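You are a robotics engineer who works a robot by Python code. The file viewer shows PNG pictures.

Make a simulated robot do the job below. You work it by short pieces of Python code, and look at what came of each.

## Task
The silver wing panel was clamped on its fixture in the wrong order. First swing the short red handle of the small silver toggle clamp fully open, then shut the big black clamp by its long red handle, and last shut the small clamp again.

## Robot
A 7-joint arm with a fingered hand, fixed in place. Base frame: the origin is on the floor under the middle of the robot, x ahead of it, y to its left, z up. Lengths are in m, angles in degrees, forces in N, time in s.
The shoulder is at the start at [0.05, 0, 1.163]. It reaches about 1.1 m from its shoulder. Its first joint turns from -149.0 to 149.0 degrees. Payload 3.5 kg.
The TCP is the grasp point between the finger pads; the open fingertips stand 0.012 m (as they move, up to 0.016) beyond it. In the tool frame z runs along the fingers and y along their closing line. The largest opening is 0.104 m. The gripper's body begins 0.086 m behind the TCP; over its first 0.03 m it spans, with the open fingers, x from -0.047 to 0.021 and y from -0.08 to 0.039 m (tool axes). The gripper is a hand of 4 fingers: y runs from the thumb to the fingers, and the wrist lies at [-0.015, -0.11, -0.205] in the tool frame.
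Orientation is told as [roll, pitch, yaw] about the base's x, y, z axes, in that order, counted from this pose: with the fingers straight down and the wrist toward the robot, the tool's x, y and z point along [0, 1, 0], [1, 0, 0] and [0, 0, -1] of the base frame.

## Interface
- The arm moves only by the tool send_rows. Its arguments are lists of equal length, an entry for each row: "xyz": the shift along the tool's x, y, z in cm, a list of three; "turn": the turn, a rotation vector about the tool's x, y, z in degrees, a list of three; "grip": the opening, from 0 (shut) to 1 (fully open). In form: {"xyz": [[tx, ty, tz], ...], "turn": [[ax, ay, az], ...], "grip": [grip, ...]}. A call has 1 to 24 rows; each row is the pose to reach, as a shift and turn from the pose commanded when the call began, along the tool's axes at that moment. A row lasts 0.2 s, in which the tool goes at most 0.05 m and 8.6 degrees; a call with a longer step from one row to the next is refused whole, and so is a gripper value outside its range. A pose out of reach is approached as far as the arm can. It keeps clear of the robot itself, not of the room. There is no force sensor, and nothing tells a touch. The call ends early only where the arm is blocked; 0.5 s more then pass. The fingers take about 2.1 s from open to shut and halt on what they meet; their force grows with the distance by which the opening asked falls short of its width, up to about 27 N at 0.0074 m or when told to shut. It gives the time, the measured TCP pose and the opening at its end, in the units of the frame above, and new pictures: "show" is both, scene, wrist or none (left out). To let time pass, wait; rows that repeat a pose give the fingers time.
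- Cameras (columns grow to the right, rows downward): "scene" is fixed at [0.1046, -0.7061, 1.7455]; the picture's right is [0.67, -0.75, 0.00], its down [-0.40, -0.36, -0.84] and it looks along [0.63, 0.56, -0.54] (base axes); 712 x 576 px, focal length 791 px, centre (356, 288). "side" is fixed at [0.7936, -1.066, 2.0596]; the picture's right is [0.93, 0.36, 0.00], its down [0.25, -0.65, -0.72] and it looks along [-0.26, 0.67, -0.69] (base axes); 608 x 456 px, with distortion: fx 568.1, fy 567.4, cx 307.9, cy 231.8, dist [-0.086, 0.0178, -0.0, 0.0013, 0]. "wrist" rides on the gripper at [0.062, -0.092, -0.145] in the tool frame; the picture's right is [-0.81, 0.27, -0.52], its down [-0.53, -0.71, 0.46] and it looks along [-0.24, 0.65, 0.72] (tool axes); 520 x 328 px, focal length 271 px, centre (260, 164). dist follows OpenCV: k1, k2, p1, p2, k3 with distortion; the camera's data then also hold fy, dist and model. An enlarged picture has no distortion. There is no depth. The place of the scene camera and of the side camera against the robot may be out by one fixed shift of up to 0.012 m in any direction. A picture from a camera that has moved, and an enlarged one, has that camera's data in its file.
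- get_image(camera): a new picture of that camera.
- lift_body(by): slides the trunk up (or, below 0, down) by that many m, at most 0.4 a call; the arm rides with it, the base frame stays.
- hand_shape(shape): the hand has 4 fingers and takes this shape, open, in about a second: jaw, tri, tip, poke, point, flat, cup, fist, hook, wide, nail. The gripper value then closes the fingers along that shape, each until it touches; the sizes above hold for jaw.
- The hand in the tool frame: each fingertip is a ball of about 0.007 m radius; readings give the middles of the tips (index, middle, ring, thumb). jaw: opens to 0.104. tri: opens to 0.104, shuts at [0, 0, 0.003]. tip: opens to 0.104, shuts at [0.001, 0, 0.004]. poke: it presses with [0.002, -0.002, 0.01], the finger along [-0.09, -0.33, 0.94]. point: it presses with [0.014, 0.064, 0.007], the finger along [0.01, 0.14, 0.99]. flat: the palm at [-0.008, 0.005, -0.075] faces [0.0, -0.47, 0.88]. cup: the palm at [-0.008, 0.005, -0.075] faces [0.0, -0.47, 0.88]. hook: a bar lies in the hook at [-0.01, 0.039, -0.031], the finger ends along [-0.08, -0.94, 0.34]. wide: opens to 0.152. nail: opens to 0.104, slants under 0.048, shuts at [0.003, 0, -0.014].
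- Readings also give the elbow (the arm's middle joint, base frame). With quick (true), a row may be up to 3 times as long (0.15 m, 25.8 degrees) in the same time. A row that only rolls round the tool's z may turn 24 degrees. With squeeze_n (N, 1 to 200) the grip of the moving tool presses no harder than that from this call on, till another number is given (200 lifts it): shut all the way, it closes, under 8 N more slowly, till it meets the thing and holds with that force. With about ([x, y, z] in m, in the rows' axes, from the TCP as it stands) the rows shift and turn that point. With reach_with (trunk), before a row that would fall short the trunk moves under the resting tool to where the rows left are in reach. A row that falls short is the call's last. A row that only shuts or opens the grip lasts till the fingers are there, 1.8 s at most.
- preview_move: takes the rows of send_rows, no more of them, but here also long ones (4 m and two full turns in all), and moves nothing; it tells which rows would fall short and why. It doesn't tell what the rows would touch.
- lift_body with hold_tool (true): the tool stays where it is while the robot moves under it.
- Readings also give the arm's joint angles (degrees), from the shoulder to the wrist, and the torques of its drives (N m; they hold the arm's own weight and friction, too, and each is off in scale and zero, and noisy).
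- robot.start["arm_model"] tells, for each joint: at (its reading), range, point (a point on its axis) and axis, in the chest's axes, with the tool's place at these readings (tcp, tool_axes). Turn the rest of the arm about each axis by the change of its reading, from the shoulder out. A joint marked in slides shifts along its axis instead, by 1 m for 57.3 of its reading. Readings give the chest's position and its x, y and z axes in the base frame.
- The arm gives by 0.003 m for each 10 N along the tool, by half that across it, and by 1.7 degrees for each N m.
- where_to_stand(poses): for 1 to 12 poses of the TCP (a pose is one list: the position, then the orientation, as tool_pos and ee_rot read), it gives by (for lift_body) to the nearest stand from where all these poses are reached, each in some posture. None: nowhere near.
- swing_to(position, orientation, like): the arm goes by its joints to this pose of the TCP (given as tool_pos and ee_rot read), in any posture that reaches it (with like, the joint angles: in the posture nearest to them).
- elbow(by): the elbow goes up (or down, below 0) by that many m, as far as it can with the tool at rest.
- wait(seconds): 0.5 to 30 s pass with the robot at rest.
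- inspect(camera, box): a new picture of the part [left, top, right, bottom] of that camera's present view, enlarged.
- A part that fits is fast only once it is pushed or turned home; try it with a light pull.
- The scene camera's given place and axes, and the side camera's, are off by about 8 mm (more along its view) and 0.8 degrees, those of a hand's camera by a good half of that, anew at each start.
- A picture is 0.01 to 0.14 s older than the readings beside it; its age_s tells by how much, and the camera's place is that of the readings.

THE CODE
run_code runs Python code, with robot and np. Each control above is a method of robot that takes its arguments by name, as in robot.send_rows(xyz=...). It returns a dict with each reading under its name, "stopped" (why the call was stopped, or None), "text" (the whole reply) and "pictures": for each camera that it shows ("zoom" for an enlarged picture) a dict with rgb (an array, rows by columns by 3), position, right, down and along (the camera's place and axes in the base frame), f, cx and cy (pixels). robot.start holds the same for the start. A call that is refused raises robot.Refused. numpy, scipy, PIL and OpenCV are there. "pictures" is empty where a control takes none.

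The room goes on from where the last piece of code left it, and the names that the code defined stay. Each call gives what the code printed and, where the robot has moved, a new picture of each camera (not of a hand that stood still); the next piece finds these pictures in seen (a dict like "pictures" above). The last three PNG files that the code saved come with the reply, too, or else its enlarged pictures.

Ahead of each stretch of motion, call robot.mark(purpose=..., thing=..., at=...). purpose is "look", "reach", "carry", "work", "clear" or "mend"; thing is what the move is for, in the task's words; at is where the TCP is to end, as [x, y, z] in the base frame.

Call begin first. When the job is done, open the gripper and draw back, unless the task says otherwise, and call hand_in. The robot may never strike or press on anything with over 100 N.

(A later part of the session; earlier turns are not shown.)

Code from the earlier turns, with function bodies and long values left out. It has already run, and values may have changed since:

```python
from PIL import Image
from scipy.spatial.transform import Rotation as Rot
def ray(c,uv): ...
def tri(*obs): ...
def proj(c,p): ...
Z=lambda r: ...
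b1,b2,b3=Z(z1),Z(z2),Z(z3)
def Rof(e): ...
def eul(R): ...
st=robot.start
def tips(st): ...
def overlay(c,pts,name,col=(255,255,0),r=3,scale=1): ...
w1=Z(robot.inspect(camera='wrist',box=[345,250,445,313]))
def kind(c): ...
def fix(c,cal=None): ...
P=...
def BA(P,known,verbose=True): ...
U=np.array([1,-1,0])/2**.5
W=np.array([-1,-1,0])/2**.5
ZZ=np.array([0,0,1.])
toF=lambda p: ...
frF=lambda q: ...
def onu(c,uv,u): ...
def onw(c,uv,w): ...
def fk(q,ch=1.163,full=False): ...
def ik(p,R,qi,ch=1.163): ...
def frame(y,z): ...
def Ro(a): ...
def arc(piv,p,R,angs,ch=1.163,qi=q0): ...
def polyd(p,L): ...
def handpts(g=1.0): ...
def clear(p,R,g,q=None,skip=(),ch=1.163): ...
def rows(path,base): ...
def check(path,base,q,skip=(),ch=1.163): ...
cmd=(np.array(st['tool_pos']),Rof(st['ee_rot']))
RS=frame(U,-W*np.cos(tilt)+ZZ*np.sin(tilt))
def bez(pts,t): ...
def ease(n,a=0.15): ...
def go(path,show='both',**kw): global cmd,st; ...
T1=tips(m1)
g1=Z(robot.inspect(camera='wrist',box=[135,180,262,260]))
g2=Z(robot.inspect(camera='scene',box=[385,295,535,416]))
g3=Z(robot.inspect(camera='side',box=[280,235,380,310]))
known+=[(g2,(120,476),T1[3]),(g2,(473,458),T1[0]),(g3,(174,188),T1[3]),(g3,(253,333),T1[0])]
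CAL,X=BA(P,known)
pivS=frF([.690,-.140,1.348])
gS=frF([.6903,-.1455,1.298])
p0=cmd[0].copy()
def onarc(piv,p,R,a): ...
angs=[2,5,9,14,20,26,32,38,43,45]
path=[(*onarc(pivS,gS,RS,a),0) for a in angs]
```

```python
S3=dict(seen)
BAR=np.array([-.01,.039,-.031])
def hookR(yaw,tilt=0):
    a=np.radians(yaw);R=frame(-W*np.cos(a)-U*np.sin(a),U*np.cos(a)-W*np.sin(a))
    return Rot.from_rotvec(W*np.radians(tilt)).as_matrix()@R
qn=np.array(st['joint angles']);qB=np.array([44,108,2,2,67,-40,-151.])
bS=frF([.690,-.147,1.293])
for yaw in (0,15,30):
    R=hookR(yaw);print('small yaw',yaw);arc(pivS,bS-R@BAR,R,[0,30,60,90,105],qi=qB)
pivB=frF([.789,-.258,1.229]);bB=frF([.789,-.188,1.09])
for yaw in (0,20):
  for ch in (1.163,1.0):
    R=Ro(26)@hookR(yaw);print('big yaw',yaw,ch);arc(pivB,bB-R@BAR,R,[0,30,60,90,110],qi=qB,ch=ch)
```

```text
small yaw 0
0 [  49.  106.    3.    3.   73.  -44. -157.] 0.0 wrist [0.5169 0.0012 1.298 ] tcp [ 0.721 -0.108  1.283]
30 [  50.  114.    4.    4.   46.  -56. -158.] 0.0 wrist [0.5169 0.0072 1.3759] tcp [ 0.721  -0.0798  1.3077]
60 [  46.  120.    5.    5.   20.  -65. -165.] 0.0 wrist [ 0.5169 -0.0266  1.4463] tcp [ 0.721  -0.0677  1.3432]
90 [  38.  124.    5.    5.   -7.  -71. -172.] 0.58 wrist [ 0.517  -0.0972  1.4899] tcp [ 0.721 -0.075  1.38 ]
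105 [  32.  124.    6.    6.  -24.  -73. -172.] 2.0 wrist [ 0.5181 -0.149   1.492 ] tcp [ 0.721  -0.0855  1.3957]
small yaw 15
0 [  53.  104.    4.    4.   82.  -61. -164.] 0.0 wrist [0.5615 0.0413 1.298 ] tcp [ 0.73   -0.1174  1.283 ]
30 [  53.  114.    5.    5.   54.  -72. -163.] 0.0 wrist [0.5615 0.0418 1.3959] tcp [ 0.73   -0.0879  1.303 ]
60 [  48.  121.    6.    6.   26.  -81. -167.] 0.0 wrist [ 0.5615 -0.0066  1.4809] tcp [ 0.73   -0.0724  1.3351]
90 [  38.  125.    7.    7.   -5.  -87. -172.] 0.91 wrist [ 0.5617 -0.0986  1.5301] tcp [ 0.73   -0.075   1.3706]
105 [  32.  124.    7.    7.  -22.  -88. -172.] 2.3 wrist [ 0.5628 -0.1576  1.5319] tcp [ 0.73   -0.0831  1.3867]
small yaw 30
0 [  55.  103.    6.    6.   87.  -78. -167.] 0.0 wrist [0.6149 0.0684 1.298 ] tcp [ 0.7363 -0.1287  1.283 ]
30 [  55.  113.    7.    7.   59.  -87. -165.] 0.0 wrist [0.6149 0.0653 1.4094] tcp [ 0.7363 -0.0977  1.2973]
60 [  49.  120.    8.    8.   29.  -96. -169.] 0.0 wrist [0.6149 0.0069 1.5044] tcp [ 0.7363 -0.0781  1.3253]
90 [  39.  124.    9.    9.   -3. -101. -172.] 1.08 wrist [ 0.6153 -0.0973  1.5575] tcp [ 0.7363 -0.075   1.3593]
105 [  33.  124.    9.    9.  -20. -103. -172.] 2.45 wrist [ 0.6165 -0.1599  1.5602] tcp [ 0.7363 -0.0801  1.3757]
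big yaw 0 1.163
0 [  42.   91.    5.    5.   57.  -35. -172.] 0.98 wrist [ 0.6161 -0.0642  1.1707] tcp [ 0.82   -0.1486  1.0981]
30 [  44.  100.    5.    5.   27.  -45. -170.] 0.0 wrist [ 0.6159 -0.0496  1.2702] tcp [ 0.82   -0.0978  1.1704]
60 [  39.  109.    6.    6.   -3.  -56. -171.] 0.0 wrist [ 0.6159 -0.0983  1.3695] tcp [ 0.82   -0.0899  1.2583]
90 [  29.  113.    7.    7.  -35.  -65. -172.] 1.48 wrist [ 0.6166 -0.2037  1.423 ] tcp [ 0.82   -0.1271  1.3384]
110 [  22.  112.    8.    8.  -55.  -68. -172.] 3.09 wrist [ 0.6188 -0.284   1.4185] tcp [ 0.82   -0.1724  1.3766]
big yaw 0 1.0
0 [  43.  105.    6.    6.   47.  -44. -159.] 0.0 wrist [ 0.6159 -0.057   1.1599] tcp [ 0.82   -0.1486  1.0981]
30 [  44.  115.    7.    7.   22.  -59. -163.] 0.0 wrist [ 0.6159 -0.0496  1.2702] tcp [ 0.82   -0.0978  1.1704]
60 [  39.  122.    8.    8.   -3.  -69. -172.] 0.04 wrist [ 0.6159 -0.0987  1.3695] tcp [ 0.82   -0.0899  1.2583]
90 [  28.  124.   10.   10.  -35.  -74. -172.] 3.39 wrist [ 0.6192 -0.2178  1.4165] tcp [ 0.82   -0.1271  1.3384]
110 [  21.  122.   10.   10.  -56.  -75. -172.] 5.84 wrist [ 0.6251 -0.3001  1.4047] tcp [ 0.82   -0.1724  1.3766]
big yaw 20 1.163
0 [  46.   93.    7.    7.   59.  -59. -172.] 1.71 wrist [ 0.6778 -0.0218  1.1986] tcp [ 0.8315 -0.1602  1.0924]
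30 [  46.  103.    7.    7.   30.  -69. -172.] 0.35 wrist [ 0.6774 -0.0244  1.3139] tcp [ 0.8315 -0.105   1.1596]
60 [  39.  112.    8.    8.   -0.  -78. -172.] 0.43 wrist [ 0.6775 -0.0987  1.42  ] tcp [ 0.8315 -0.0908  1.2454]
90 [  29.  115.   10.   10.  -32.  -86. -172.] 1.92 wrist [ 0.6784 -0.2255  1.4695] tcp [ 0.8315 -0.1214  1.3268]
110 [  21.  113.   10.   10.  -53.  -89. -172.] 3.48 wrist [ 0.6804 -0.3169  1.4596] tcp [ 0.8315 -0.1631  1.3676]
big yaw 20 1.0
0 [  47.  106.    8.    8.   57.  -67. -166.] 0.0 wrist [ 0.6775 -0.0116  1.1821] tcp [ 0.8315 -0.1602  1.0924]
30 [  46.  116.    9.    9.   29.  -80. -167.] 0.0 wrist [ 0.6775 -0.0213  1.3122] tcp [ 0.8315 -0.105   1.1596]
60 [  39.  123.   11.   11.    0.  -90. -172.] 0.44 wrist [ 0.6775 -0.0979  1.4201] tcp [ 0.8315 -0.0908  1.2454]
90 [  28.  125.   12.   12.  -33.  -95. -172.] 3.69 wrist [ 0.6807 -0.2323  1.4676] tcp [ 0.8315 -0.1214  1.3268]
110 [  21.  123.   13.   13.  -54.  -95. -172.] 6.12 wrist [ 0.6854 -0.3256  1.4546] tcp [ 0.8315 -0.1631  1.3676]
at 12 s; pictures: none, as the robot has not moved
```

```python
for yaw in (-15,-30):
  for qi in (qB,np.array([44,108,2,2,-100,30,10.])):
    R=hookR(yaw);print('small yaw',yaw);arc(pivS,bS-R@BAR,R,[0,30,60,90,105],qi=qi)
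for yaw in (-30,-45):
  for ch in (1.163,1.0):
    for qi in (qB,np.array([44,108,2,2,-100,30,10.])):
      R=Ro(26)@hookR(yaw);print('big yaw',yaw,ch);arc(pivB,bB-R@BAR,R,[0,30,60,90],qi=qi,ch=ch)
```

```text
small yaw -15
0 [  43.  107.    2.    2.   52.  -26. -139.] 0.0 wrist [ 0.4841 -0.0489  1.298 ] tcp [ 0.7098 -0.1013  1.283 ]
30 [  45.  113.    2.    2.   31.  -38. -147.] 0.0 wrist [ 0.4841 -0.0363  1.3507] tcp [ 0.7098 -0.074   1.3111]
60 [  43.  118.    3.    3.   12.  -48. -159.] 0.0 wrist [ 0.4841 -0.0517  1.4028] tcp [ 0.7098 -0.0644  1.349 ]
90 [  38.  121.    4.    4.   -9.  -54. -172.] 0.11 wrist [ 0.4842 -0.0925  1.44  ] tcp [ 0.7098 -0.075   1.3867]
105 [  33.  121.    4.    4.  -25.  -55. -172.] 1.55 wrist [ 0.4854 -0.1343  1.4436] tcp [ 0.7098 -0.0872  1.4022]
small yaw -15
0 [  43.  107.    2.    2. -128.   26.   41.] 0.0 wrist [ 0.4842 -0.0489  1.298 ] tcp [ 0.7098 -0.1013  1.283 ]
30 [  45.  113.    2.    2. -149.   38.   33.] 0.0 wrist [ 0.4842 -0.0363  1.3508] tcp [ 0.7098 -0.074   1.3111]
60 [  44.  118.    3.    3. -164.   48.   18.] 0.67 wrist [ 0.4846 -0.0425  1.4012] tcp [ 0.7098 -0.0644  1.349 ]
90 [  46.  121.    4.    4. -164.   52.  -11.] 4.4 wrist [ 0.4852 -0.0311  1.4305] tcp [ 0.7098 -0.075   1.3867]
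105 [  46.  121.    4.    4. -164.   51.  -25.] 6.34 wrist [ 0.4852 -0.0302  1.436 ] tcp [ 0.7098 -0.0872  1.4022]
small yaw -30
0 [ 36. 107.   2.   2.  -8. -17. -83.] 0.0 wrist [ 0.4655 -0.1059  1.2979] tcp [ 0.6973 -0.0977  1.283 ]
30 [  38.  110.    2.    2.   -1.  -24. -119.] 0.0 wrist [ 0.4655 -0.0856  1.3223] tcp [ 0.6973 -0.0709  1.3128]
60 [  39.  114.    2.    2.   -5.  -30. -145.] 0.0 wrist [ 0.4655 -0.0802  1.3535] tcp [ 0.6973 -0.0626  1.3521]
90 [  38.  117.    2.    2.  -13.  -35. -168.] 0.0 wrist [ 0.4655 -0.0911  1.3832] tcp [ 0.6973 -0.075   1.3903]
105 [  35.  117.    3.    3.  -25.  -36. -172.] 0.99 wrist [ 0.4665 -0.1143  1.3902] tcp [ 0.6973 -0.0882  1.4057]
small yaw -30
0 [  38.  107.    1.    1. -164.   16.   75.] 1.5 wrist [ 0.4662 -0.0855  1.2927] tcp [ 0.6973 -0.0977  1.283 ]
30 [  41.  110.    2.    2. -164.   23.   45.] 1.51 wrist [ 0.4657 -0.0651  1.3173] tcp [ 0.6973 -0.0709  1.3128]
60 [  43.  113.    2.    2. -164.   29.   16.] 2.23 wrist [ 0.4659 -0.0498  1.3466] tcp [ 0.6973 -0.0626  1.3521]
90 [  44.  116.    2.    2. -164.   32.  -14.] 3.5 wrist [ 0.4677 -0.0435  1.3727] tcp [ 0.6973 -0.075   1.3903]
105 [  44.  117.    2.    2. -164.   32.  -29.] 4.23 wrist [ 0.4697 -0.0443  1.3823] tcp [ 0.6973 -0.0882  1.4057]
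big yaw -30 1.163
0 [  33.   84.    4.    4.   57.    6. -172.] 0.37 wrist [ 0.5643 -0.1505  1.1088] tcp [ 0.7963 -0.1393  1.1026]
30 [  37.   92.    4.    4.  -27.   -9. -118.] 0.0 wrist [ 0.5645 -0.1095  1.1814] tcp [ 0.7963 -0.092   1.1789]
60 [  37.  101.    4.    4.  -22.  -19. -154.] 0.0 wrist [ 0.5645 -0.1058  1.2626] tcp [ 0.7963 -0.0892  1.2686]
90 [  33.  107.    5.    5.  -35.  -28. -172.] 0.38 wrist [ 0.5648 -0.1474  1.332 ] tcp [ 0.7963 -0.1316  1.3477]
big yaw -30 1.163
0 [  32.   85.    4.    4. -110.   -7.   -6.] 0.0 wrist [ 0.5645 -0.1533  1.113 ] tcp [ 0.7963 -0.1393  1.1026]
30 [  37.   92.    4.    4.  -27.   -9. -118.] 0.0 wrist [ 0.5645 -0.1095  1.1814] tcp [ 0.7963 -0.092   1.1789]
60 [  37.  101.    4.    4.  -22.  -19. -154.] 0.0 wrist [ 0.5645 -0.1058  1.2626] tcp [ 0.7963 -0.0892  1.2686]
90 [  33.  107.    5.    5.  -35.  -28. -172.] 0.38 wrist [ 0.5648 -0.1474  1.332 ] tcp [ 0.7963 -0.1316  1.3477]
big yaw -30 1.0
0 [ 32. 102.   4.   4. -23. -16. -93.] 0.0 wrist [ 0.5645 -0.1533  1.113 ] tcp [ 0.7963 -0.1393  1.1026]
30 [  37.  109.    5.    5.  -10.  -25. -137.] 0.0 wrist [ 0.5645 -0.1095  1.1814] tcp [ 0.7963 -0.092   1.1789]
60 [  37.  116.    6.    6.  -13.  -34. -165.] 0.0 wrist [ 0.5645 -0.1058  1.2626] tcp [ 0.7963 -0.0892  1.2686]
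90 [  31.  120.    7.    7.  -36.  -39. -172.] 2.47 wrist [ 0.5682 -0.1701  1.3189] tcp [ 0.7963 -0.1316  1.3477]
big yaw -30 1.0
0 [  36.  101.    4.    4. -164.   13.   49.] 2.39 wrist [ 0.5656 -0.1216  1.1045] tcp [ 0.7963 -0.1393  1.1026]
30 [  41.  108.    5.    5. -164.   23.   19.] 2.47 wrist [ 0.5652 -0.0765  1.1733] tcp [ 0.7963 -0.092   1.1789]
60 [  43.  115.    5.    5. -164.   31.  -10.] 3.67 wrist [ 0.567  -0.0567  1.2516] tcp [ 0.7963 -0.0892  1.2686]
90 [  42.  121.    6.    6. -164.   35.  -39.] 5.69 wrist [ 0.5735 -0.0674  1.3188] tcp [ 0.7963 -0.1316  1.3477]
big yaw -45 1.163
0 [  28.   81.    4.    4.   58.   27. -172.] 1.07 wrist [ 0.5604 -0.1994  1.0755] tcp [ 0.7833 -0.1391  1.1027]
30 [  36.   85.    4.    4.   26.   16. -172.] 2.38 wrist [ 0.5606 -0.1144  1.1178] tcp [ 0.7833 -0.0919  1.1791]
60 [  40.   95.    4.    4.   -5.    3. -172.] 2.08 wrist [ 0.5604 -0.0815  1.2048] tcp [ 0.7833 -0.0892  1.2688]
90 [  36.  102.    4.    4.  -45.   -7. -162.] 0.0 wrist [ 0.5613 -0.1169  1.281 ] tcp [ 0.7833 -0.1317  1.3479]
big yaw -45 1.163
0 [  27.   82.    5.    5. -113.  -28.   -1.] 0.0 wrist [ 0.5613 -0.2071  1.0868] tcp [ 0.7833 -0.1391  1.1027]
30 [  33.   87.    4.    4. -122.  -19.  -24.] 0.0 wrist [ 0.5613 -0.1429  1.1319] tcp [ 0.7833 -0.0919  1.1791]
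60 [  37.   94.    4.    4. -114.   -9.  -63.] 0.0 wrist [ 0.5613 -0.1099  1.203 ] tcp [ 0.7833 -0.0892  1.2688]
90 [  36.  102.    4.    4.  -45.   -7. -162.] 0.0 wrist [ 0.5613 -0.1169  1.281 ] tcp [ 0.7833 -0.1317  1.3479]
big yaw -45 1.0
0 [  30.   94.    4.    4.   55.   18. -172.] 4.52 wrist [ 0.5636 -0.1739  1.0371] tcp [ 0.7833 -0.1391  1.1027]
30 [  39.  101.    4.    4.   24.    0. -172.] 4.14 wrist [ 0.5629 -0.0918  1.1073] tcp [ 0.7833 -0.0919  1.1791]
60 [  37.  111.    5.    5.  -34.  -15. -144.] 0.0 wrist [ 0.5613 -0.1099  1.2029] tcp [ 0.7833 -0.0892  1.2688]
90 [  34.  116.    6.    6.  -36.  -20. -172.] 1.85 wrist [ 0.5646 -0.1382  1.2682] tcp [ 0.7833 -0.1317  1.3479]
big yaw -45 1.0
0 [ 27.  99.   5.   5. -80. -26. -39.] 0.0 wrist [ 0.5613 -0.2071  1.0868] tcp [ 0.7833 -0.1391  1.1027]
30 [ 33. 104.   4.   4. -67. -17. -81.] 0.0 wrist [ 0.5613 -0.1429  1.1318] tcp [ 0.7833 -0.0919  1.1791]
60 [  37.  111.    5.    5.  -34.  -15. -144.] 0.0 wrist [ 0.5613 -0.1099  1.2029] tcp [ 0.7833 -0.0892  1.2688]
90 [  34.  116.    6.    6.  -36.  -20. -172.] 1.85 wrist [ 0.5646 -0.1382  1.2682] tcp [ 0.7833 -0.1317  1.3479]
at 12 s; pictures: none, as the robot has not moved
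```

```python
RH=hookR(-24)
barpre=frF([.612,-.178,1.275])
preH=barpre-RH@BAR
qpre,e=ik(preH,RH,np.array([36,107,2,2,10,-17,-100.]));print(qpre,e)
arc(pivS,bS-RH@BAR,RH,[0,20,40,60,90],qi=qpre)
def jointpath(qa,qb,pa,Ra,pb,Rb,n,ctrl=None,g=lambda t:0,ch=1.163,a=.1):
    out=[]
    p0,R0_=fk(qa,ch);p1,R1=fk(qb,ch)
    e0=Rot.from_matrix(Ra@R0_.T).as_rotvec();e1=Rot.from_matrix(Rb@R1.T).as_rotvec()
    for t in ease(n,a):
        p,R=fk(qa+(qb-qa)*t,ch)
        p=p+(pa-p0)*(1-t)+(pb-p1)*t
        if ctrl is not None: p=bez([pa]+ctrl+[pb],t)
        R=Rot.from_rotvec(e0*(1-t)+e1*t).as_matrix()@R
        out.append((p,R,g(t)))
    return out
qn=np.array(st['joint angles'])
path=jointpath(qn,qpre,cmd[0],cmd[1],preH,RH,24,ctrl=[frF([.63,-.07,1.28])])
check(path,cmd,qn)
```

```text
[ 32.3123 108.6735   0.       0.      -0.9644 -20.4125 -88.8505] 1.4730820822028174
0 [  39.  107.    2.    2.   22.  -18. -111.] 0.0 wrist [ 0.4712 -0.0825  1.2979] tcp [ 0.7025 -0.0988  1.283 ]
20 [  41.  110.    2.    2.   19.  -25. -127.] 0.0 wrist [ 0.4712 -0.069   1.321 ] tcp [ 0.7025 -0.079   1.301 ]
40 [  41.  113.    2.    2.   12.  -32. -140.] 0.0 wrist [ 0.4712 -0.0641  1.3473] tcp [ 0.7025 -0.0666  1.3247]
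60 [  41.  116.    2.    2.    4.  -37. -153.] 0.0 wrist [ 0.4712 -0.0685  1.3737] tcp [ 0.7025 -0.0631  1.3512]
90 [  38.  119.    3.    3.  -10.  -43. -171.] 0.0 wrist [ 0.4712 -0.0911  1.4066] tcp [ 0.7025 -0.075   1.3892]
[ 0.688 -0.107  1.308] step 0.003 3.3 [ 59. 102.   5.   5.  87. -66.  12.] 0.0 (0.014, 'sbody', 0)
[ 0.683 -0.104  1.305] step 0.006 6.4 [ 59. 103.   5.   5.  84. -65.   9.] 0.0 (0.017, 'sbody', 0)
[ 0.678 -0.102  1.303] step 0.006 7.5 [ 59. 105.   4.   4.  80. -65.   5.] 0.0 (0.02, 'sbody', 0)
[ 0.674 -0.099  1.301] step 0.006 7.6 [ 59. 106.   4.   4.  76. -65.   1.] 0.0 (0.023, 'sbody', 0)
[ 0.669 -0.097  1.298] step 0.005 7.7 [ 59. 108.   4.   4.  72. -64.  -3.] 0.0 (0.026, 'shandle', 0)
[ 0.665 -0.096  1.296] step 0.005 7.8 [ 59. 109.   4.   4.  68. -63.  -7.] 0.0 (0.028, 'shandle', 0)
[ 0.661 -0.095  1.294] step 0.005 7.9 [ 58. 111.   4.   4.  65. -63. -11.] 0.0 (0.029, 'shandle', 0)
[ 0.657 -0.094  1.292] step 0.005 7.9 [ 58. 112.   4.   4.  61. -62. -16.] 0.0 (0.031, 'shandle', 0)
[ 0.653 -0.093  1.289] step 0.004 8.0 [ 57. 113.   3.   3.  57. -60. -21.] 0.0 (0.033, 'shandle', 0)
[ 0.65  -0.093  1.287] step 0.004 8.1 [ 56. 114.   3.   3.  53. -59. -25.] 0.0 (0.032, 'sbody', 2)
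[ 0.647 -0.094  1.285] step 0.004 8.2 [ 55. 115.   3.   3.  50. -57. -30.] 0.0 (0.029, 'sbody', 2)
[ 0.644 -0.095  1.283] step 0.004 8.2 [ 53. 116.   3.   3.  46. -56. -35.] 0.0 (0.028, 'sbody', 2)
[ 0.641 -0.096  1.282] step 0.004 8.3 [ 52. 117.   2.   2.  42. -54. -40.] 0.0 (0.029, 'sbody', 2)
[ 0.638 -0.097  1.28 ] step 0.004 8.4 [ 50. 117.   2.   2.  38. -51. -45.] 0.0 (0.031, 'sbody', 6)
[ 0.636 -0.099  1.278] step 0.004 8.4 [ 48. 117.   2.   2.  34. -49. -50.] 0.0 (0.033, 'sbody', 6)
[ 0.634 -0.101  1.276] step 0.004 8.4 [ 46. 117.   1.   1.  30. -46. -56.] 0.0 (0.033, 'sbody', 10)
[ 0.632 -0.104  1.274] step 0.004 8.5 [ 44. 117.   1.   1.  27. -43. -61.] 0.0 (0.036, 'sbody', 10)
[ 0.63  -0.107  1.273] step 0.004 8.5 [ 42. 116.   1.   1.  23. -40. -66.] 0.0 (0.04, 'sbr', 10)
[ 0.629 -0.111  1.271] step 0.004 8.6 [ 40. 115.   0.   0.  19. -36. -71.] 0.0 (0.04, 'shandle', 4)
[ 0.627 -0.114  1.27 ] step 0.004 8.6 [ 38. 114.   0.   0.  15. -32. -76.] 0.0 (0.039, 'shandle', 4)
[ 0.626 -0.119  1.268] step 0.005 8.6 [ 36. 113.   0.   0.  11. -28. -81.] 0.11 (0.038, 'shandle', 8)
[ 0.625 -0.123  1.267] step 0.005 8.6 [ 35. 111.   0.   0.   7. -25. -85.] 0.74 (0.037, 'shandle', 8)
[ 0.625 -0.127  1.266] step 0.005 7.6 [ 33. 110.   0.   0.   2. -22. -88.] 1.24 (0.037, 'shandle', 8)
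[ 0.624 -0.13   1.265] step 0.002 4.0 [ 32. 109.   0.   0.  -1. -20. -89.] 1.47 (0.038, 'shandle', 8)
at 12 s; pictures: none, as the robot has not moved
```

```python
barpre=frF([.686,-.153,1.232])
preH=barpre-RH@BAR
qpre,e=ik(preH,RH,np.array([36,107,2,2,10,-17,-100.]));print(qpre,e)
path=jointpath(qn,qpre,cmd[0],cmd[1],preH,RH,24,ctrl=[frF([.675,-.075,1.235])],a=.06)
check(path,cmd,qn)
print(robot.preview_move(**rows(path,cmd))['text'])
```

```text
[  38.0159   99.6183    1.1629    1.1629   32.3631  -11.2955 -121.8393] 1.0360372722910941e-05
[ 0.69  -0.107  1.305] step 0.004 4.3 [ 59. 102.   5.   5.  88. -65.  11.] 0.0 (0.016, 'sbody', 0)
[ 0.688 -0.104  1.299] step 0.007 7.3 [ 59. 102.   5.   5.  85. -64.   5.] 0.0 (0.021, 'shandle', 0)
[ 0.687 -0.102  1.293] step 0.006 7.4 [ 59. 103.   4.   4.  83. -63.   0.] 0.0 (0.023, 'shandle', 0)
[ 0.686 -0.1    1.287] step 0.006 7.5 [ 59. 104.   4.   4.  80. -61.  -5.] 0.0 (0.024, 'shandle', 0)
[ 0.686 -0.098  1.282] step 0.006 7.6 [ 59. 104.   4.   4.  78. -60. -10.] 0.0 (0.026, 'shandle', 0)
[ 0.685 -0.096  1.277] step 0.006 7.7 [ 58. 105.   4.   4.  75. -58. -16.] 0.0 (0.027, 'shandle', 0)
[ 0.685 -0.095  1.272] step 0.005 7.7 [ 58. 106.   4.   4.  72. -57. -21.] 0.0 (0.028, 'shandle', 0)
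[ 0.684 -0.093  1.267] step 0.005 7.8 [ 57. 106.   4.   4.  69. -55. -26.] 0.0 (0.029, 'shandle', 0)
[ 0.684 -0.092  1.262] step 0.005 7.9 [ 57. 107.   3.   3.  67. -53. -32.] 0.0 (0.03, 'shandle', 0)
[ 0.684 -0.092  1.258] step 0.004 7.9 [ 56. 108.   3.   3.  64. -51. -37.] 0.0 (0.032, 'shandle', 0)
[ 0.684 -0.091  1.254] step 0.004 8.0 [ 55. 108.   3.   3.  61. -49. -43.] 0.0 (0.034, 'sbody', 2)
[ 0.685 -0.091  1.25 ] step 0.004 8.1 [ 54. 108.   3.   3.  58. -47. -48.] 0.0 (0.031, 'sbody', 2)
[ 0.685 -0.091  1.247] step 0.004 8.1 [ 53. 108.   3.   3.  55. -45. -54.] 0.0 (0.029, 'sbody', 2)
[ 0.686 -0.091  1.243] step 0.003 8.2 [ 51. 108.   2.   2.  52. -42. -60.] 0.0 (0.024, 'shandle', 2)
[ 0.686 -0.091  1.24 ] step 0.003 8.2 [ 50. 108.   2.   2.  50. -40. -65.] 0.0 (0.017, 'shandle', 2)
[ 0.687 -0.092  1.237] step 0.003 8.3 [ 48. 108.   2.   2.  47. -37. -71.] 0.0 (0.011, 'shandle', 2)
[ 0.688 -0.093  1.234] step 0.003 8.3 [ 47. 108.   2.   2.  44. -34. -77.] 0.0 (0.006, 'shandle', 2)
[ 0.689 -0.094  1.232] step 0.003 8.3 [ 45. 107.   2.   2.  41. -31. -83.] 0.0 (0.005, 'shandle', 2)
[ 0.691 -0.095  1.23 ] step 0.003 8.4 [ 44. 106.   2.   2.  39. -28. -89.] 0.0 (0.002, 'shandle', 6)
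[ 0.692 -0.097  1.227] step 0.003 8.4 [ 42. 105.   1.   1.  36. -24. -95.] 0.0 (0.001, 'shandle', 10)
[ 0.694 -0.099  1.226] step 0.003 8.4 [  41.  104.    1.    1.   34.  -21. -102.] 0.0 (-0.004, 'shandle', 10)
[ 0.695 -0.101  1.224] step 0.003 8.4 [  40.  102.    1.    1.   33.  -17. -109.] 0.0 (0.002, 'shandle', 10)
[ 0.697 -0.103  1.223] step 0.003 8.4 [  39.  101.    1.    1.   32.  -14. -116.] 0.0 (0.01, 'shandle', 10)
[ 0.698 -0.105  1.222] step 0.002 5.0 [  38.  100.    1.    1.   32.  -11. -122.] 0.0 (0.016, 'shandle', 10)
would fall short: row 24 (row 24: joint 7 at its end (1 is at the shoulder); short by 0.001 m and 14.0 degrees; another posture of the arm reaches the last pose; with reach_with the robot looks for a place from which the rows are in reach)
fingertips at the last pose, as now bent (base frame): [[0.569, -0.423, 1.216], [0.571, -0.422, 1.232], [0.571, -0.419, 1.251], [0.571, -0.419, 1.223]]
at 12 s; pictures: scene, wrist, side
```

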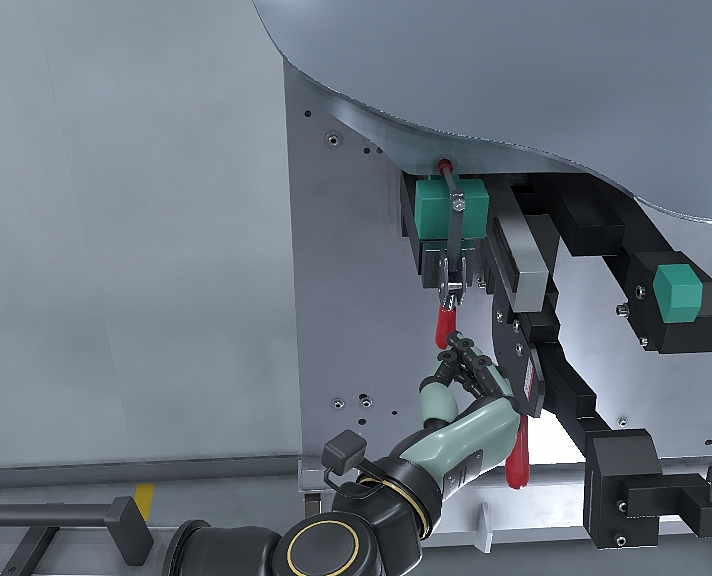

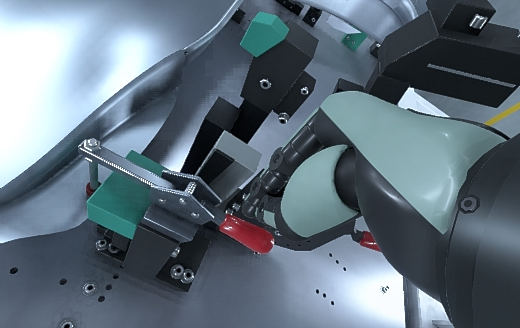

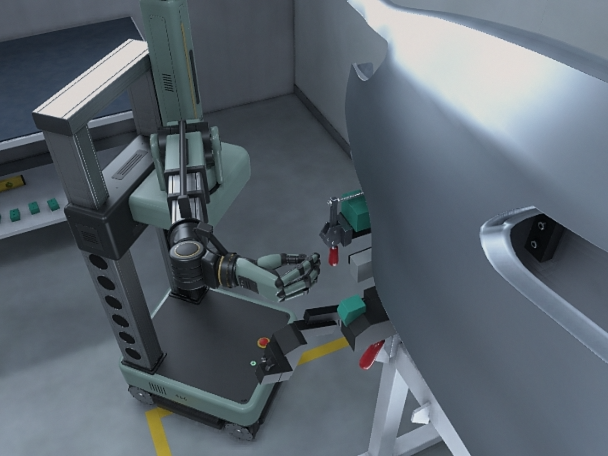

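```python
print(np.round(rows(path,cmd)['turn'][-4:],1))
def rows(path,base):
    p0,R0_=base;tv=[];prev=np.zeros(3)
    for p,R,g in path:
        v=Rot.from_matrix(R0_.T@R).as_rotvec(degrees=True);n=np.linalg.norm(v)
        if n>90:
            v2=v*(n-360)/n
            if np.linalg.norm(v2-prev)<np.linalg.norm(v-prev): v=v2
        tv.append(v.tolist());prev=v
    return dict(xyz=[(R0_.T@(p-p0)*100).tolist() for p,R,g in path],turn=tv,grip=[float(g) for p,R,g in path])
RH=hookR(-21)
barpre=frF([.686,-.153,1.230])
preH=barpre-RH@BAR
qpre,e=ik(preH,RH,np.array([36,107,2,2,10,-17,-100.]));print(qpre,e)
path=jointpath(qn,qpre,cmd[0],cmd[1],preH,RH,24,ctrl=[frF([.675,-.07,1.235]),frF([.685,-.07,1.2])],a=.06)
check(path,cmd,qn)
print(np.round(rows(path,cmd)['turn'][-4:],1))
print(robot.preview_move(**rows(path,cmd))['text'])
```

```text
[[  -0.8 -135.3  -90.2]
 [   1.1 -142.6  -94.2]
 [   3.1 -150.   -98.1]
 [  -4.2  147.4   95.7]]
[  39.5612   99.3098    1.2235    1.2235   49.1913  -14.0171 -138.3123] 1.4615982448564931e-05
[ 0.689 -0.106  1.303] step 0.006 4.4 [ 59. 101.   5.   5.  88. -65.  10.] 0.0 (0.019, 'shandle', 8)
[ 0.687 -0.101  1.294] step 0.01 7.5 [ 59. 102.   5.   5.  87. -64.   3.] 0.0 (0.024, 'shandle', 0)
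[ 0.686 -0.097  1.285] step 0.01 7.6 [ 59. 102.   4.   4.  85. -63.  -3.] 0.0 (0.027, 'shandle', 0)
[ 0.685 -0.093  1.277] step 0.009 7.6 [ 60. 102.   4.   4.  84. -62. -10.] 0.0 (0.031, 'shandle', 0)
[ 0.684 -0.09   1.27 ] step 0.008 7.7 [ 60. 102.   4.   4.  82. -61. -16.] 0.0 (0.033, 'shandle', 0)
[ 0.683 -0.087  1.262] step 0.008 7.7 [ 60. 102.   4.   4.  81. -59. -22.] 0.0 (0.036, 'shandle', 0)
[ 0.683 -0.085  1.256] step 0.007 7.8 [ 59. 103.   4.   4.  79. -58. -29.] 0.0 (0.04, 'shandle', 0)
[ 0.683 -0.083  1.249] step 0.007 7.9 [ 59. 103.   4.   4.  77. -56. -35.] 0.0 (0.044, 'shandle', 0)
[ 0.683 -0.081  1.244] step 0.006 7.9 [ 59. 103.   3.   3.  75. -54. -42.] 0.0 (0.047, 'shandle', 0)
[ 0.683 -0.08   1.238] step 0.005 8.0 [ 58. 104.   3.   3.  74. -52. -48.] 0.0 (0.051, 'shandle', 0)
[ 0.683 -0.08   1.233] step 0.005 8.0 [ 57. 104.   3.   3.  72. -50. -55.] 0.0 (0.053, 'shandle', 1)
[ 0.684 -0.079  1.229] step 0.004 8.1 [ 56. 104.   3.   3.  70. -48. -61.] 0.0 (0.051, 'shandle', 2)
[ 0.685 -0.079  1.225] step 0.004 8.1 [ 55. 104.   2.   2.  68. -46. -68.] 0.0 (0.045, 'shandle', 2)
[ 0.686 -0.08   1.222] step 0.003 8.1 [ 54. 104.   2.   2.  66. -43. -74.] 0.0 (0.038, 'shandle', 2)
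[ 0.687 -0.081  1.22 ] step 0.003 8.2 [ 53. 104.   2.   2.  64. -41. -81.] 0.0 (0.031, 'shandle', 2)
[ 0.688 -0.082  1.217] step 0.003 8.2 [ 51. 104.   2.   2.  62. -38. -87.] 0.0 (0.026, 'shandle', 2)
[ 0.689 -0.084  1.216] step 0.003 8.2 [ 50. 104.   2.   2.  60. -35. -94.] 0.0 (0.023, 'shandle', 2)
[ 0.691 -0.086  1.215] step 0.003 8.3 [  48.  103.    2.    2.   58.  -32. -100.] 0.0 (0.021, 'shandle', 6)
[ 0.692 -0.089  1.214] step 0.003 8.3 [  47.  103.    1.    1.   57.  -29. -107.] 0.0 (0.018, 'shandle', 6)
[ 0.694 -0.092  1.215] step 0.003 8.3 [  45.  102.    1.    1.   55.  -26. -113.] 0.0 (0.011, 'shandle', 10)
[ 0.696 -0.095  1.215] step 0.004 8.3 [  44.  101.    1.    1.   53.  -22. -120.] 0.0 (0.007, 'shandle', 10)
[ 0.698 -0.099  1.217] step 0.004 8.3 [  42.  101.    1.    1.   51.  -19. -127.] 0.0 (0.01, 'shandle', 10)
[ 0.7   -0.103  1.219] step 0.005 8.4 [  40.  100.    1.    1.   50.  -16. -134.] 0.0 (0.015, 'shandle', 10)
[ 0.701 -0.105  1.22 ] step 0.003 5.0 [  40.   99.    1.    1.   49.  -14. -138.] 0.0 (0.018, 'shandle', 10)
[[  -1.5 -132.3  -95. ]
 [   0.6 -139.7  -98.7]
 [   3.  -147.2 -102.3]
 [   4.6 -151.7 -104.3]]
every row is in reach
fingertips at the last pose, as now bent (base frame): [[0.572, -0.424, 1.213], [0.574, -0.423, 1.229], [0.573, -0.42, 1.248], [0.573, -0.42, 1.22]]
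at 12 s; pictures: scene, wrist, side
```

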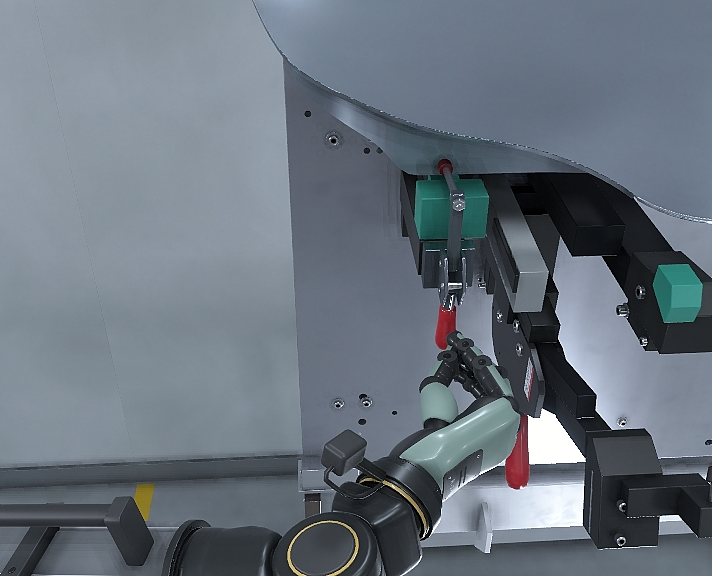

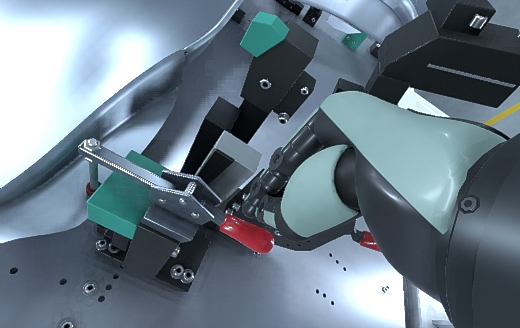

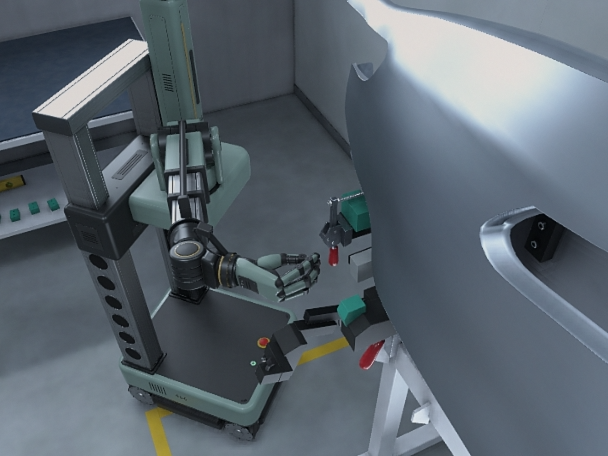

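```python
barpre=frF([.686,-.153,1.225])
preH=barpre-RH@BAR
qpre,e=ik(preH,RH,qpre);print(qpre,e)
path=jointpath(qn,qpre,cmd[0],cmd[1],preH,RH,24,ctrl=[frF([.675,-.07,1.235]),frF([.685,-.07,1.197])],a=.06,g=lambda t:0.1*min(1,t*4))
robot.mark(purpose='mend',thing='short red handle of the small silver toggle clamp: take it anew with a hook',at=(bS-RH@BAR).tolist())
m4=go(path,show='none')
if m4['stopped'] is None:
    m5=robot.hand_shape(shape='hook');print(m5['text'])
    k1=robot.inspect(camera='scene',box=[330,290,550,520]);k2=robot.inspect(camera='side',box=[255,220,395,340])
```

```text
[  39.5609   98.67      1.2012    1.2012   51.1901  -13.6072 -140.3705] 7.894832908318023e-07
t: 17.2
tool_pos: [0.5698, -0.4194, 1.2175]
ee_rot: [-90.1, 0.2, 23.9]
grip_width: 0.0081
shape: jaw
fingertips: [[0.0061, 0.0125, 0.0043], [-0.0108, 0.0126, 0.0036], [-0.0278, 0.0133, 0.0001], [-0.0004, -0.0119, 0.0024]]
joint angles: [39.5, 98.9, 1.2, 1.2, 49.9, -13.7, -139.4]
joint torques: [-0.8, 14.94, 7.22, 4.87, 0.35, 0.88, -0.14]
elbow: [0.3123, -0.217, 1.2192]
joints allow a turn about the tool's z of: [0.0, -160.0]
trunk travel left (down, up): [-0.648, 0.062]
chest position: [-0.0006, 0.0001, 1.1623]
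chest axes: [[1.0, 0.0, 0.0006], [0.0, 1.0, 0.0], [-0.0006, 0.0, 1.0]]
stopped None F [ 0.6995 -0.1063  1.2175] err(F) [-0.0015 -0.0009  0.0025] rot err [-0.2226  0.0215 -0.0998]
t: 18.8
tool_pos: [0.5698, -0.4193, 1.2173]
ee_rot: [-90.1, 0.1, 24.0]
grip_width: 0.0398
shape: hook
fingertips: [[0.0075, 0.0339, -0.0151], [-0.011, 0.0397, -0.0082], [-0.0288, 0.0329, -0.0154], [0.0489, 0.0506, -0.0427]]
joint angles: [39.5, 98.9, 1.2, 1.2, 49.9, -13.7, -139.3]
joint torques: [-0.71, 14.68, 6.71, 4.49, 0.41, 0.96, -0.12]
elbow: [0.3123, -0.217, 1.2192]
trunk travel left (down, up): [-0.648, 0.062]
chest position: [-0.0006, 0.0001, 1.1623]
chest axes: [[1.0, 0.0, 0.0006], [0.0, 1.0, 0.0], [-0.0006, 0.0, 1.0]]
at 19 s; pictures: scene, wrist, side, 043_zoom.png, 044_zoom.png
```

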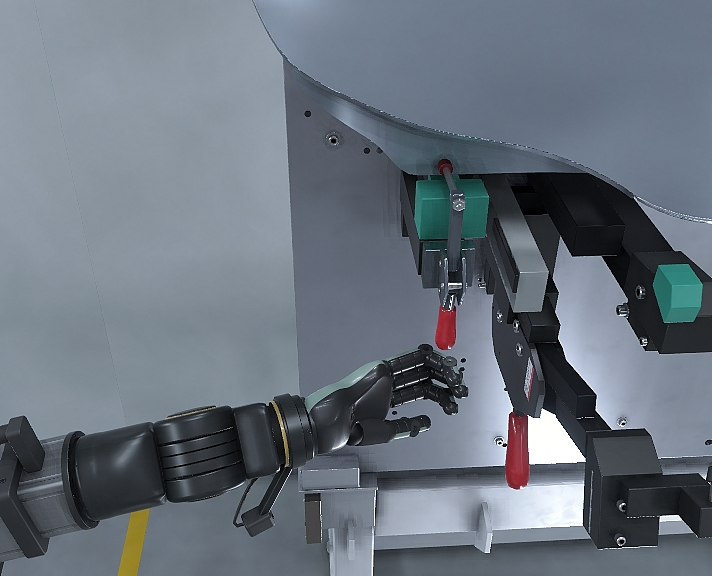

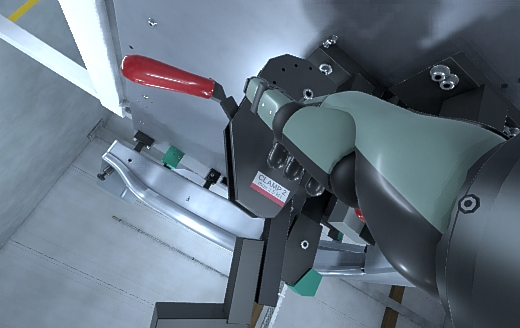

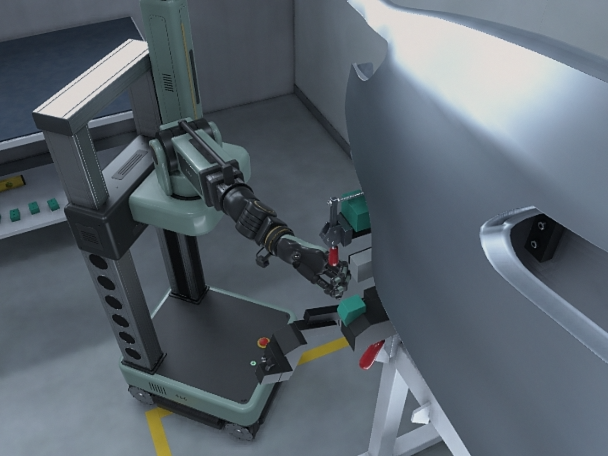

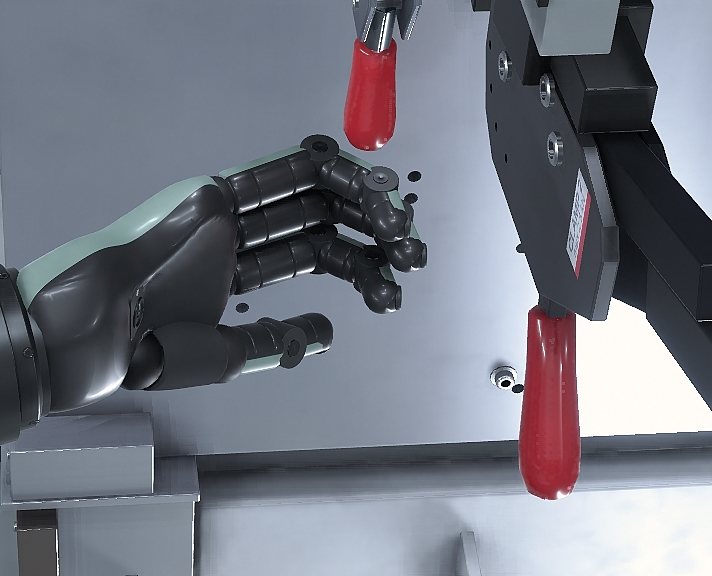

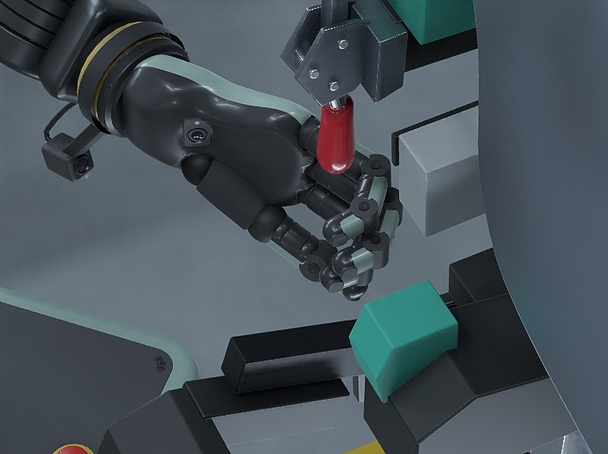

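```python
S5=dict(seen);st=m5
h1,h2=Z(k1),Z(k2)
def toT(p,s): return Rof(s['ee_rot']).T@(p-np.array(s['tool_pos']))
for n,(ua,ub) in {'PIP':((320,146),(377,164)),'DIP':((381,179),(366,208)),'tip':((391,223),(342,230)),'MCP':((218,195),(316,130))}.items():
    p,e=tri((fix(h1),ua),(fix(h2),ub));print(n,toT(p,m5),toF(p),e)
v1=Z(robot.inspect(camera='wrist',box=[110,30,340,175]))
v2=Z(robot.inspect(camera='wrist',box=[140,150,400,328]))
v3=Z(robot.inspect(camera='wrist',box=[195,45,345,140]))
```

```text
PIP [-0.0383  0.0593 -0.0461] [ 0.6776 -0.1783  1.2555] [0.0002, 0.0002]
DIP [-0.0346  0.051  -0.0202] [ 0.6988 -0.1614  1.2518] [0.0001, 0.0001]
tip [-0.0255  0.0383 -0.0135] [ 0.7005 -0.1471  1.2428] [0.0009, 0.0009]
MCP [-0.0291  0.0312 -0.0794] [ 0.6364 -0.1641  1.2463] [0.0011, 0.0011]
at 19 s; pictures: 046_zoom.png, 047_zoom.png, 048_zoom.png
```

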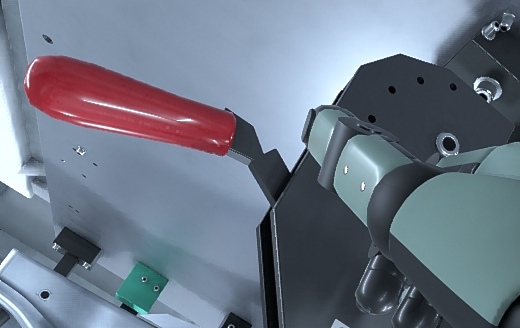

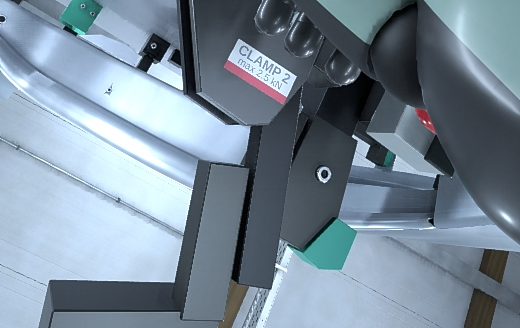

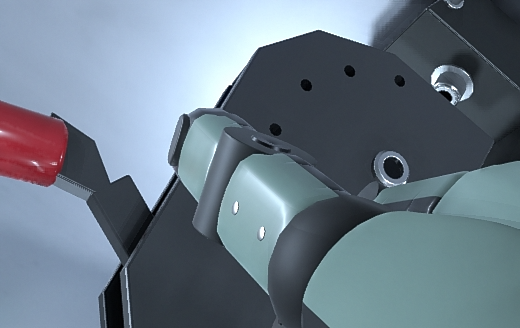

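```python
SEAT=np.array([-.011,.040,-.040])
seatS=frF([.6908,-.147,1.2925])
pH=seatS-RH@SEAT
slack=-W*0.004
p0=cmd[0].copy();p1=pH+slack
print(toF(p0),toF(p1))
pm=p1-ZZ*0.04
path=[(bez([p0,pm,p1],t),RH,1) for t in (.15,.38,.6,.8,.93)]+[(pH+slack*.7,RH,1)]
robot.mark(purpose='reach',thing='short red handle of the small silver toggle clamp',at=pH.tolist())
m6=go(path,show='none')
path=[(*onarc(pivS,pH,RH,a),1) for a in (0,3,6,9,12,14)]
robot.mark(purpose='work',thing='short red handle of the small silver toggle clamp: swing open',at=onarc(pivS,pH,RH,70)[0].tolist())
if m6['stopped'] is None: m7=go(path)
k1=robot.inspect(camera='scene',box=[370,150,570,400]);k2=robot.inspect(camera='side',box=[275,180,395,300])
```

```text
[ 0.701  -0.1055  1.215 ] [ 0.7138 -0.0993  1.2815]
t: 20.5
tool_pos: [0.5751, -0.4355, 1.2813]
ee_rot: [-90.0, 0.1, 24.0]
grip_width: 0.0398
shape: hook
fingertips: [[0.0077, 0.0332, -0.0167], [-0.0111, 0.0366, -0.0101], [-0.0285, 0.0309, -0.0154], [0.0492, 0.0481, -0.0424]]
joint angles: [40.6, 106.7, 2.0, 2.0, 35.4, -20.4, -123.8]
joint torques: [0.11, 14.96, 14.35, 8.1, 0.48, 1.17, -0.12]
elbow: [0.3172, -0.232, 1.27]
joints allow a turn about the tool's z of: [10.0, -140.0]
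trunk travel left (down, up): [-0.648, 0.062]
chest position: [-0.0006, -0.0, 1.1623]
chest axes: [[1.0, 0.0, 0.0006], [0.0, 1.0, 0.0001], [-0.0006, -0.0001, 1.0]]
stopped None F [ 0.7146 -0.0987  1.2813] err(F) [ 0.0008 -0.0006 -0.0002] rot err [-0.0934 -0.0358 -0.    ]
t: 22.2
tool_pos: [0.5628, -0.4477, 1.2944]
ee_rot: [-95.1, 13.3, 23.2]
grip_width: 0.0399
shape: hook
fingertips: [[0.0077, 0.0332, -0.0167], [-0.0103, 0.0366, -0.0097], [-0.028, 0.0309, -0.016], [0.0492, 0.0481, -0.0424]]
joint angles: [42.1, 109.0, 2.1, 2.1, 29.1, -26.0, -130.9]
joint torques: [2.51, 16.47, 15.34, 8.44, 0.35, 1.67, -0.17]
elbow: [0.3125, -0.2374, 1.2899]
joints allow a turn about the tool's z of: [20.0, -140.0]
trunk travel left (down, up): [-0.648, 0.062]
chest position: [0.0005, -0.0006, 1.1618]
chest axes: [[1.0, -0.0003, 0.0001], [0.0003, 1.0, -0.0002], [-0.0001, 0.0002, 1.0]]
stopped None F [ 0.7145 -0.0814  1.2944] err(F) [ 0.0007 -0.0008  0.0001] rot err [-0.2273 -0.0966 -0.2168]
at 22 s; pictures: scene, wrist, side, 051_zoom.png, 052_zoom.png
```

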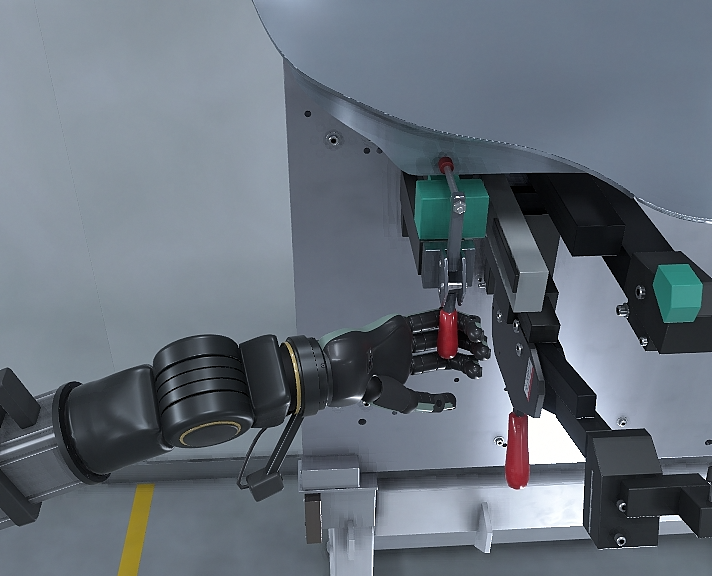

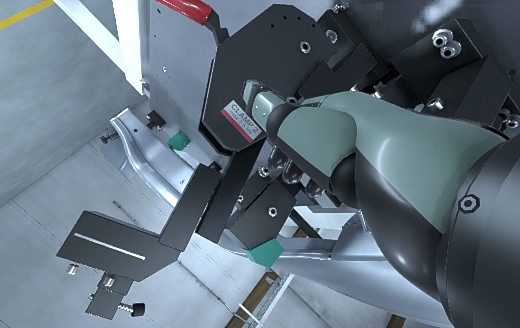

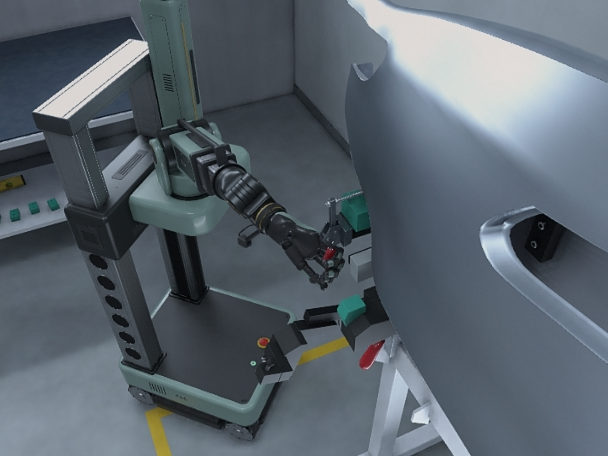

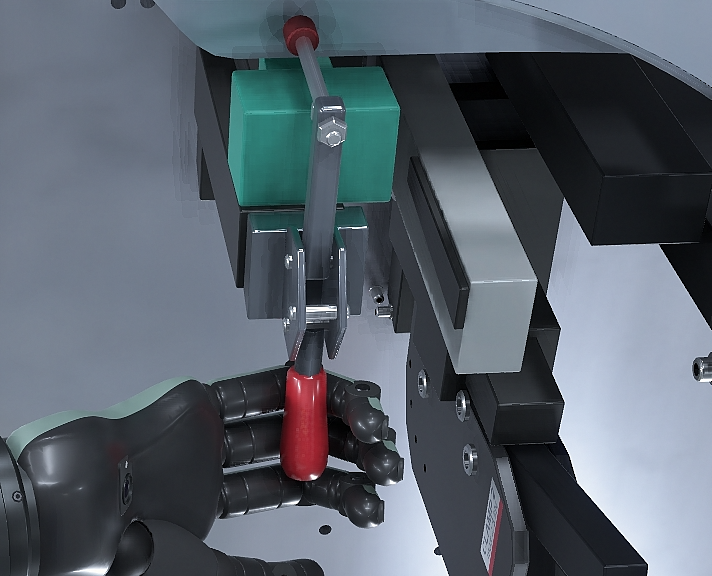

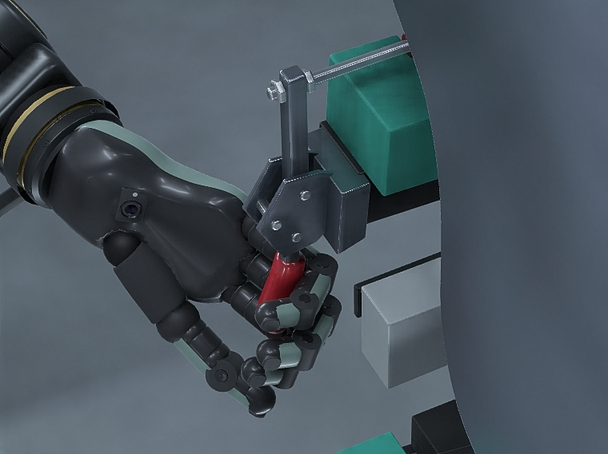

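```python
S7=dict(seen)
v4=Z(robot.inspect(camera='wrist',box=[150,0,370,160]))
v5=Z(robot.inspect(camera='wrist',box=[40,130,320,328]))
Image.fromarray(v4['rgb']).save('v4.png')
path=[(*onarc(pivS,pH,RH,a),1) for a in (18,24,31,38,45,51,55)]
m8=go(path)
k1=robot.inspect(camera='scene',box=[370,150,570,400]);k2=robot.inspect(camera='side',box=[270,170,390,290])
Image.fromarray(Z(k1)['rgb']).save('k1.png');Image.fromarray(Z(k2)['rgb']).save('k2.png')
```

```text
t: 24.2
tool_pos: [0.548, -0.4623, 1.3467]
ee_rot: [-117.5, 49.8, 10.4]
grip_width: 0.04
shape: hook
fingertips: [[0.0077, 0.0332, -0.0167], [-0.0102, 0.0366, -0.0116], [-0.028, 0.0309, -0.016], [0.0492, 0.0481, -0.0424]]
joint angles: [42.1, 115.8, 2.8, 2.8, 9.2, -39.0, -152.6]
joint torques: [0.32, 17.69, 23.66, 12.05, 0.26, 2.08, -0.13]
elbow: [0.3182, -0.2433, 1.3379]
joints allow a turn about the tool's z of: [40.0, -110.0]
trunk travel left (down, up): [-0.648, 0.062]
chest position: [0.0004, -0.0009, 1.1618]
chest axes: [[1.0, -0.0001, 0.0002], [0.0001, 1.0, 0.0002], [-0.0002, -0.0002, 1.0]]
stopped None F [ 0.7144 -0.0606  1.3467] err(F) [ 0.0006 -0.0007  0.0002] rot err [-0.074   0.2589 -0.5047]
at 24 s; pictures: scene, wrist, side, v4.png, k1.png, k2.png
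```

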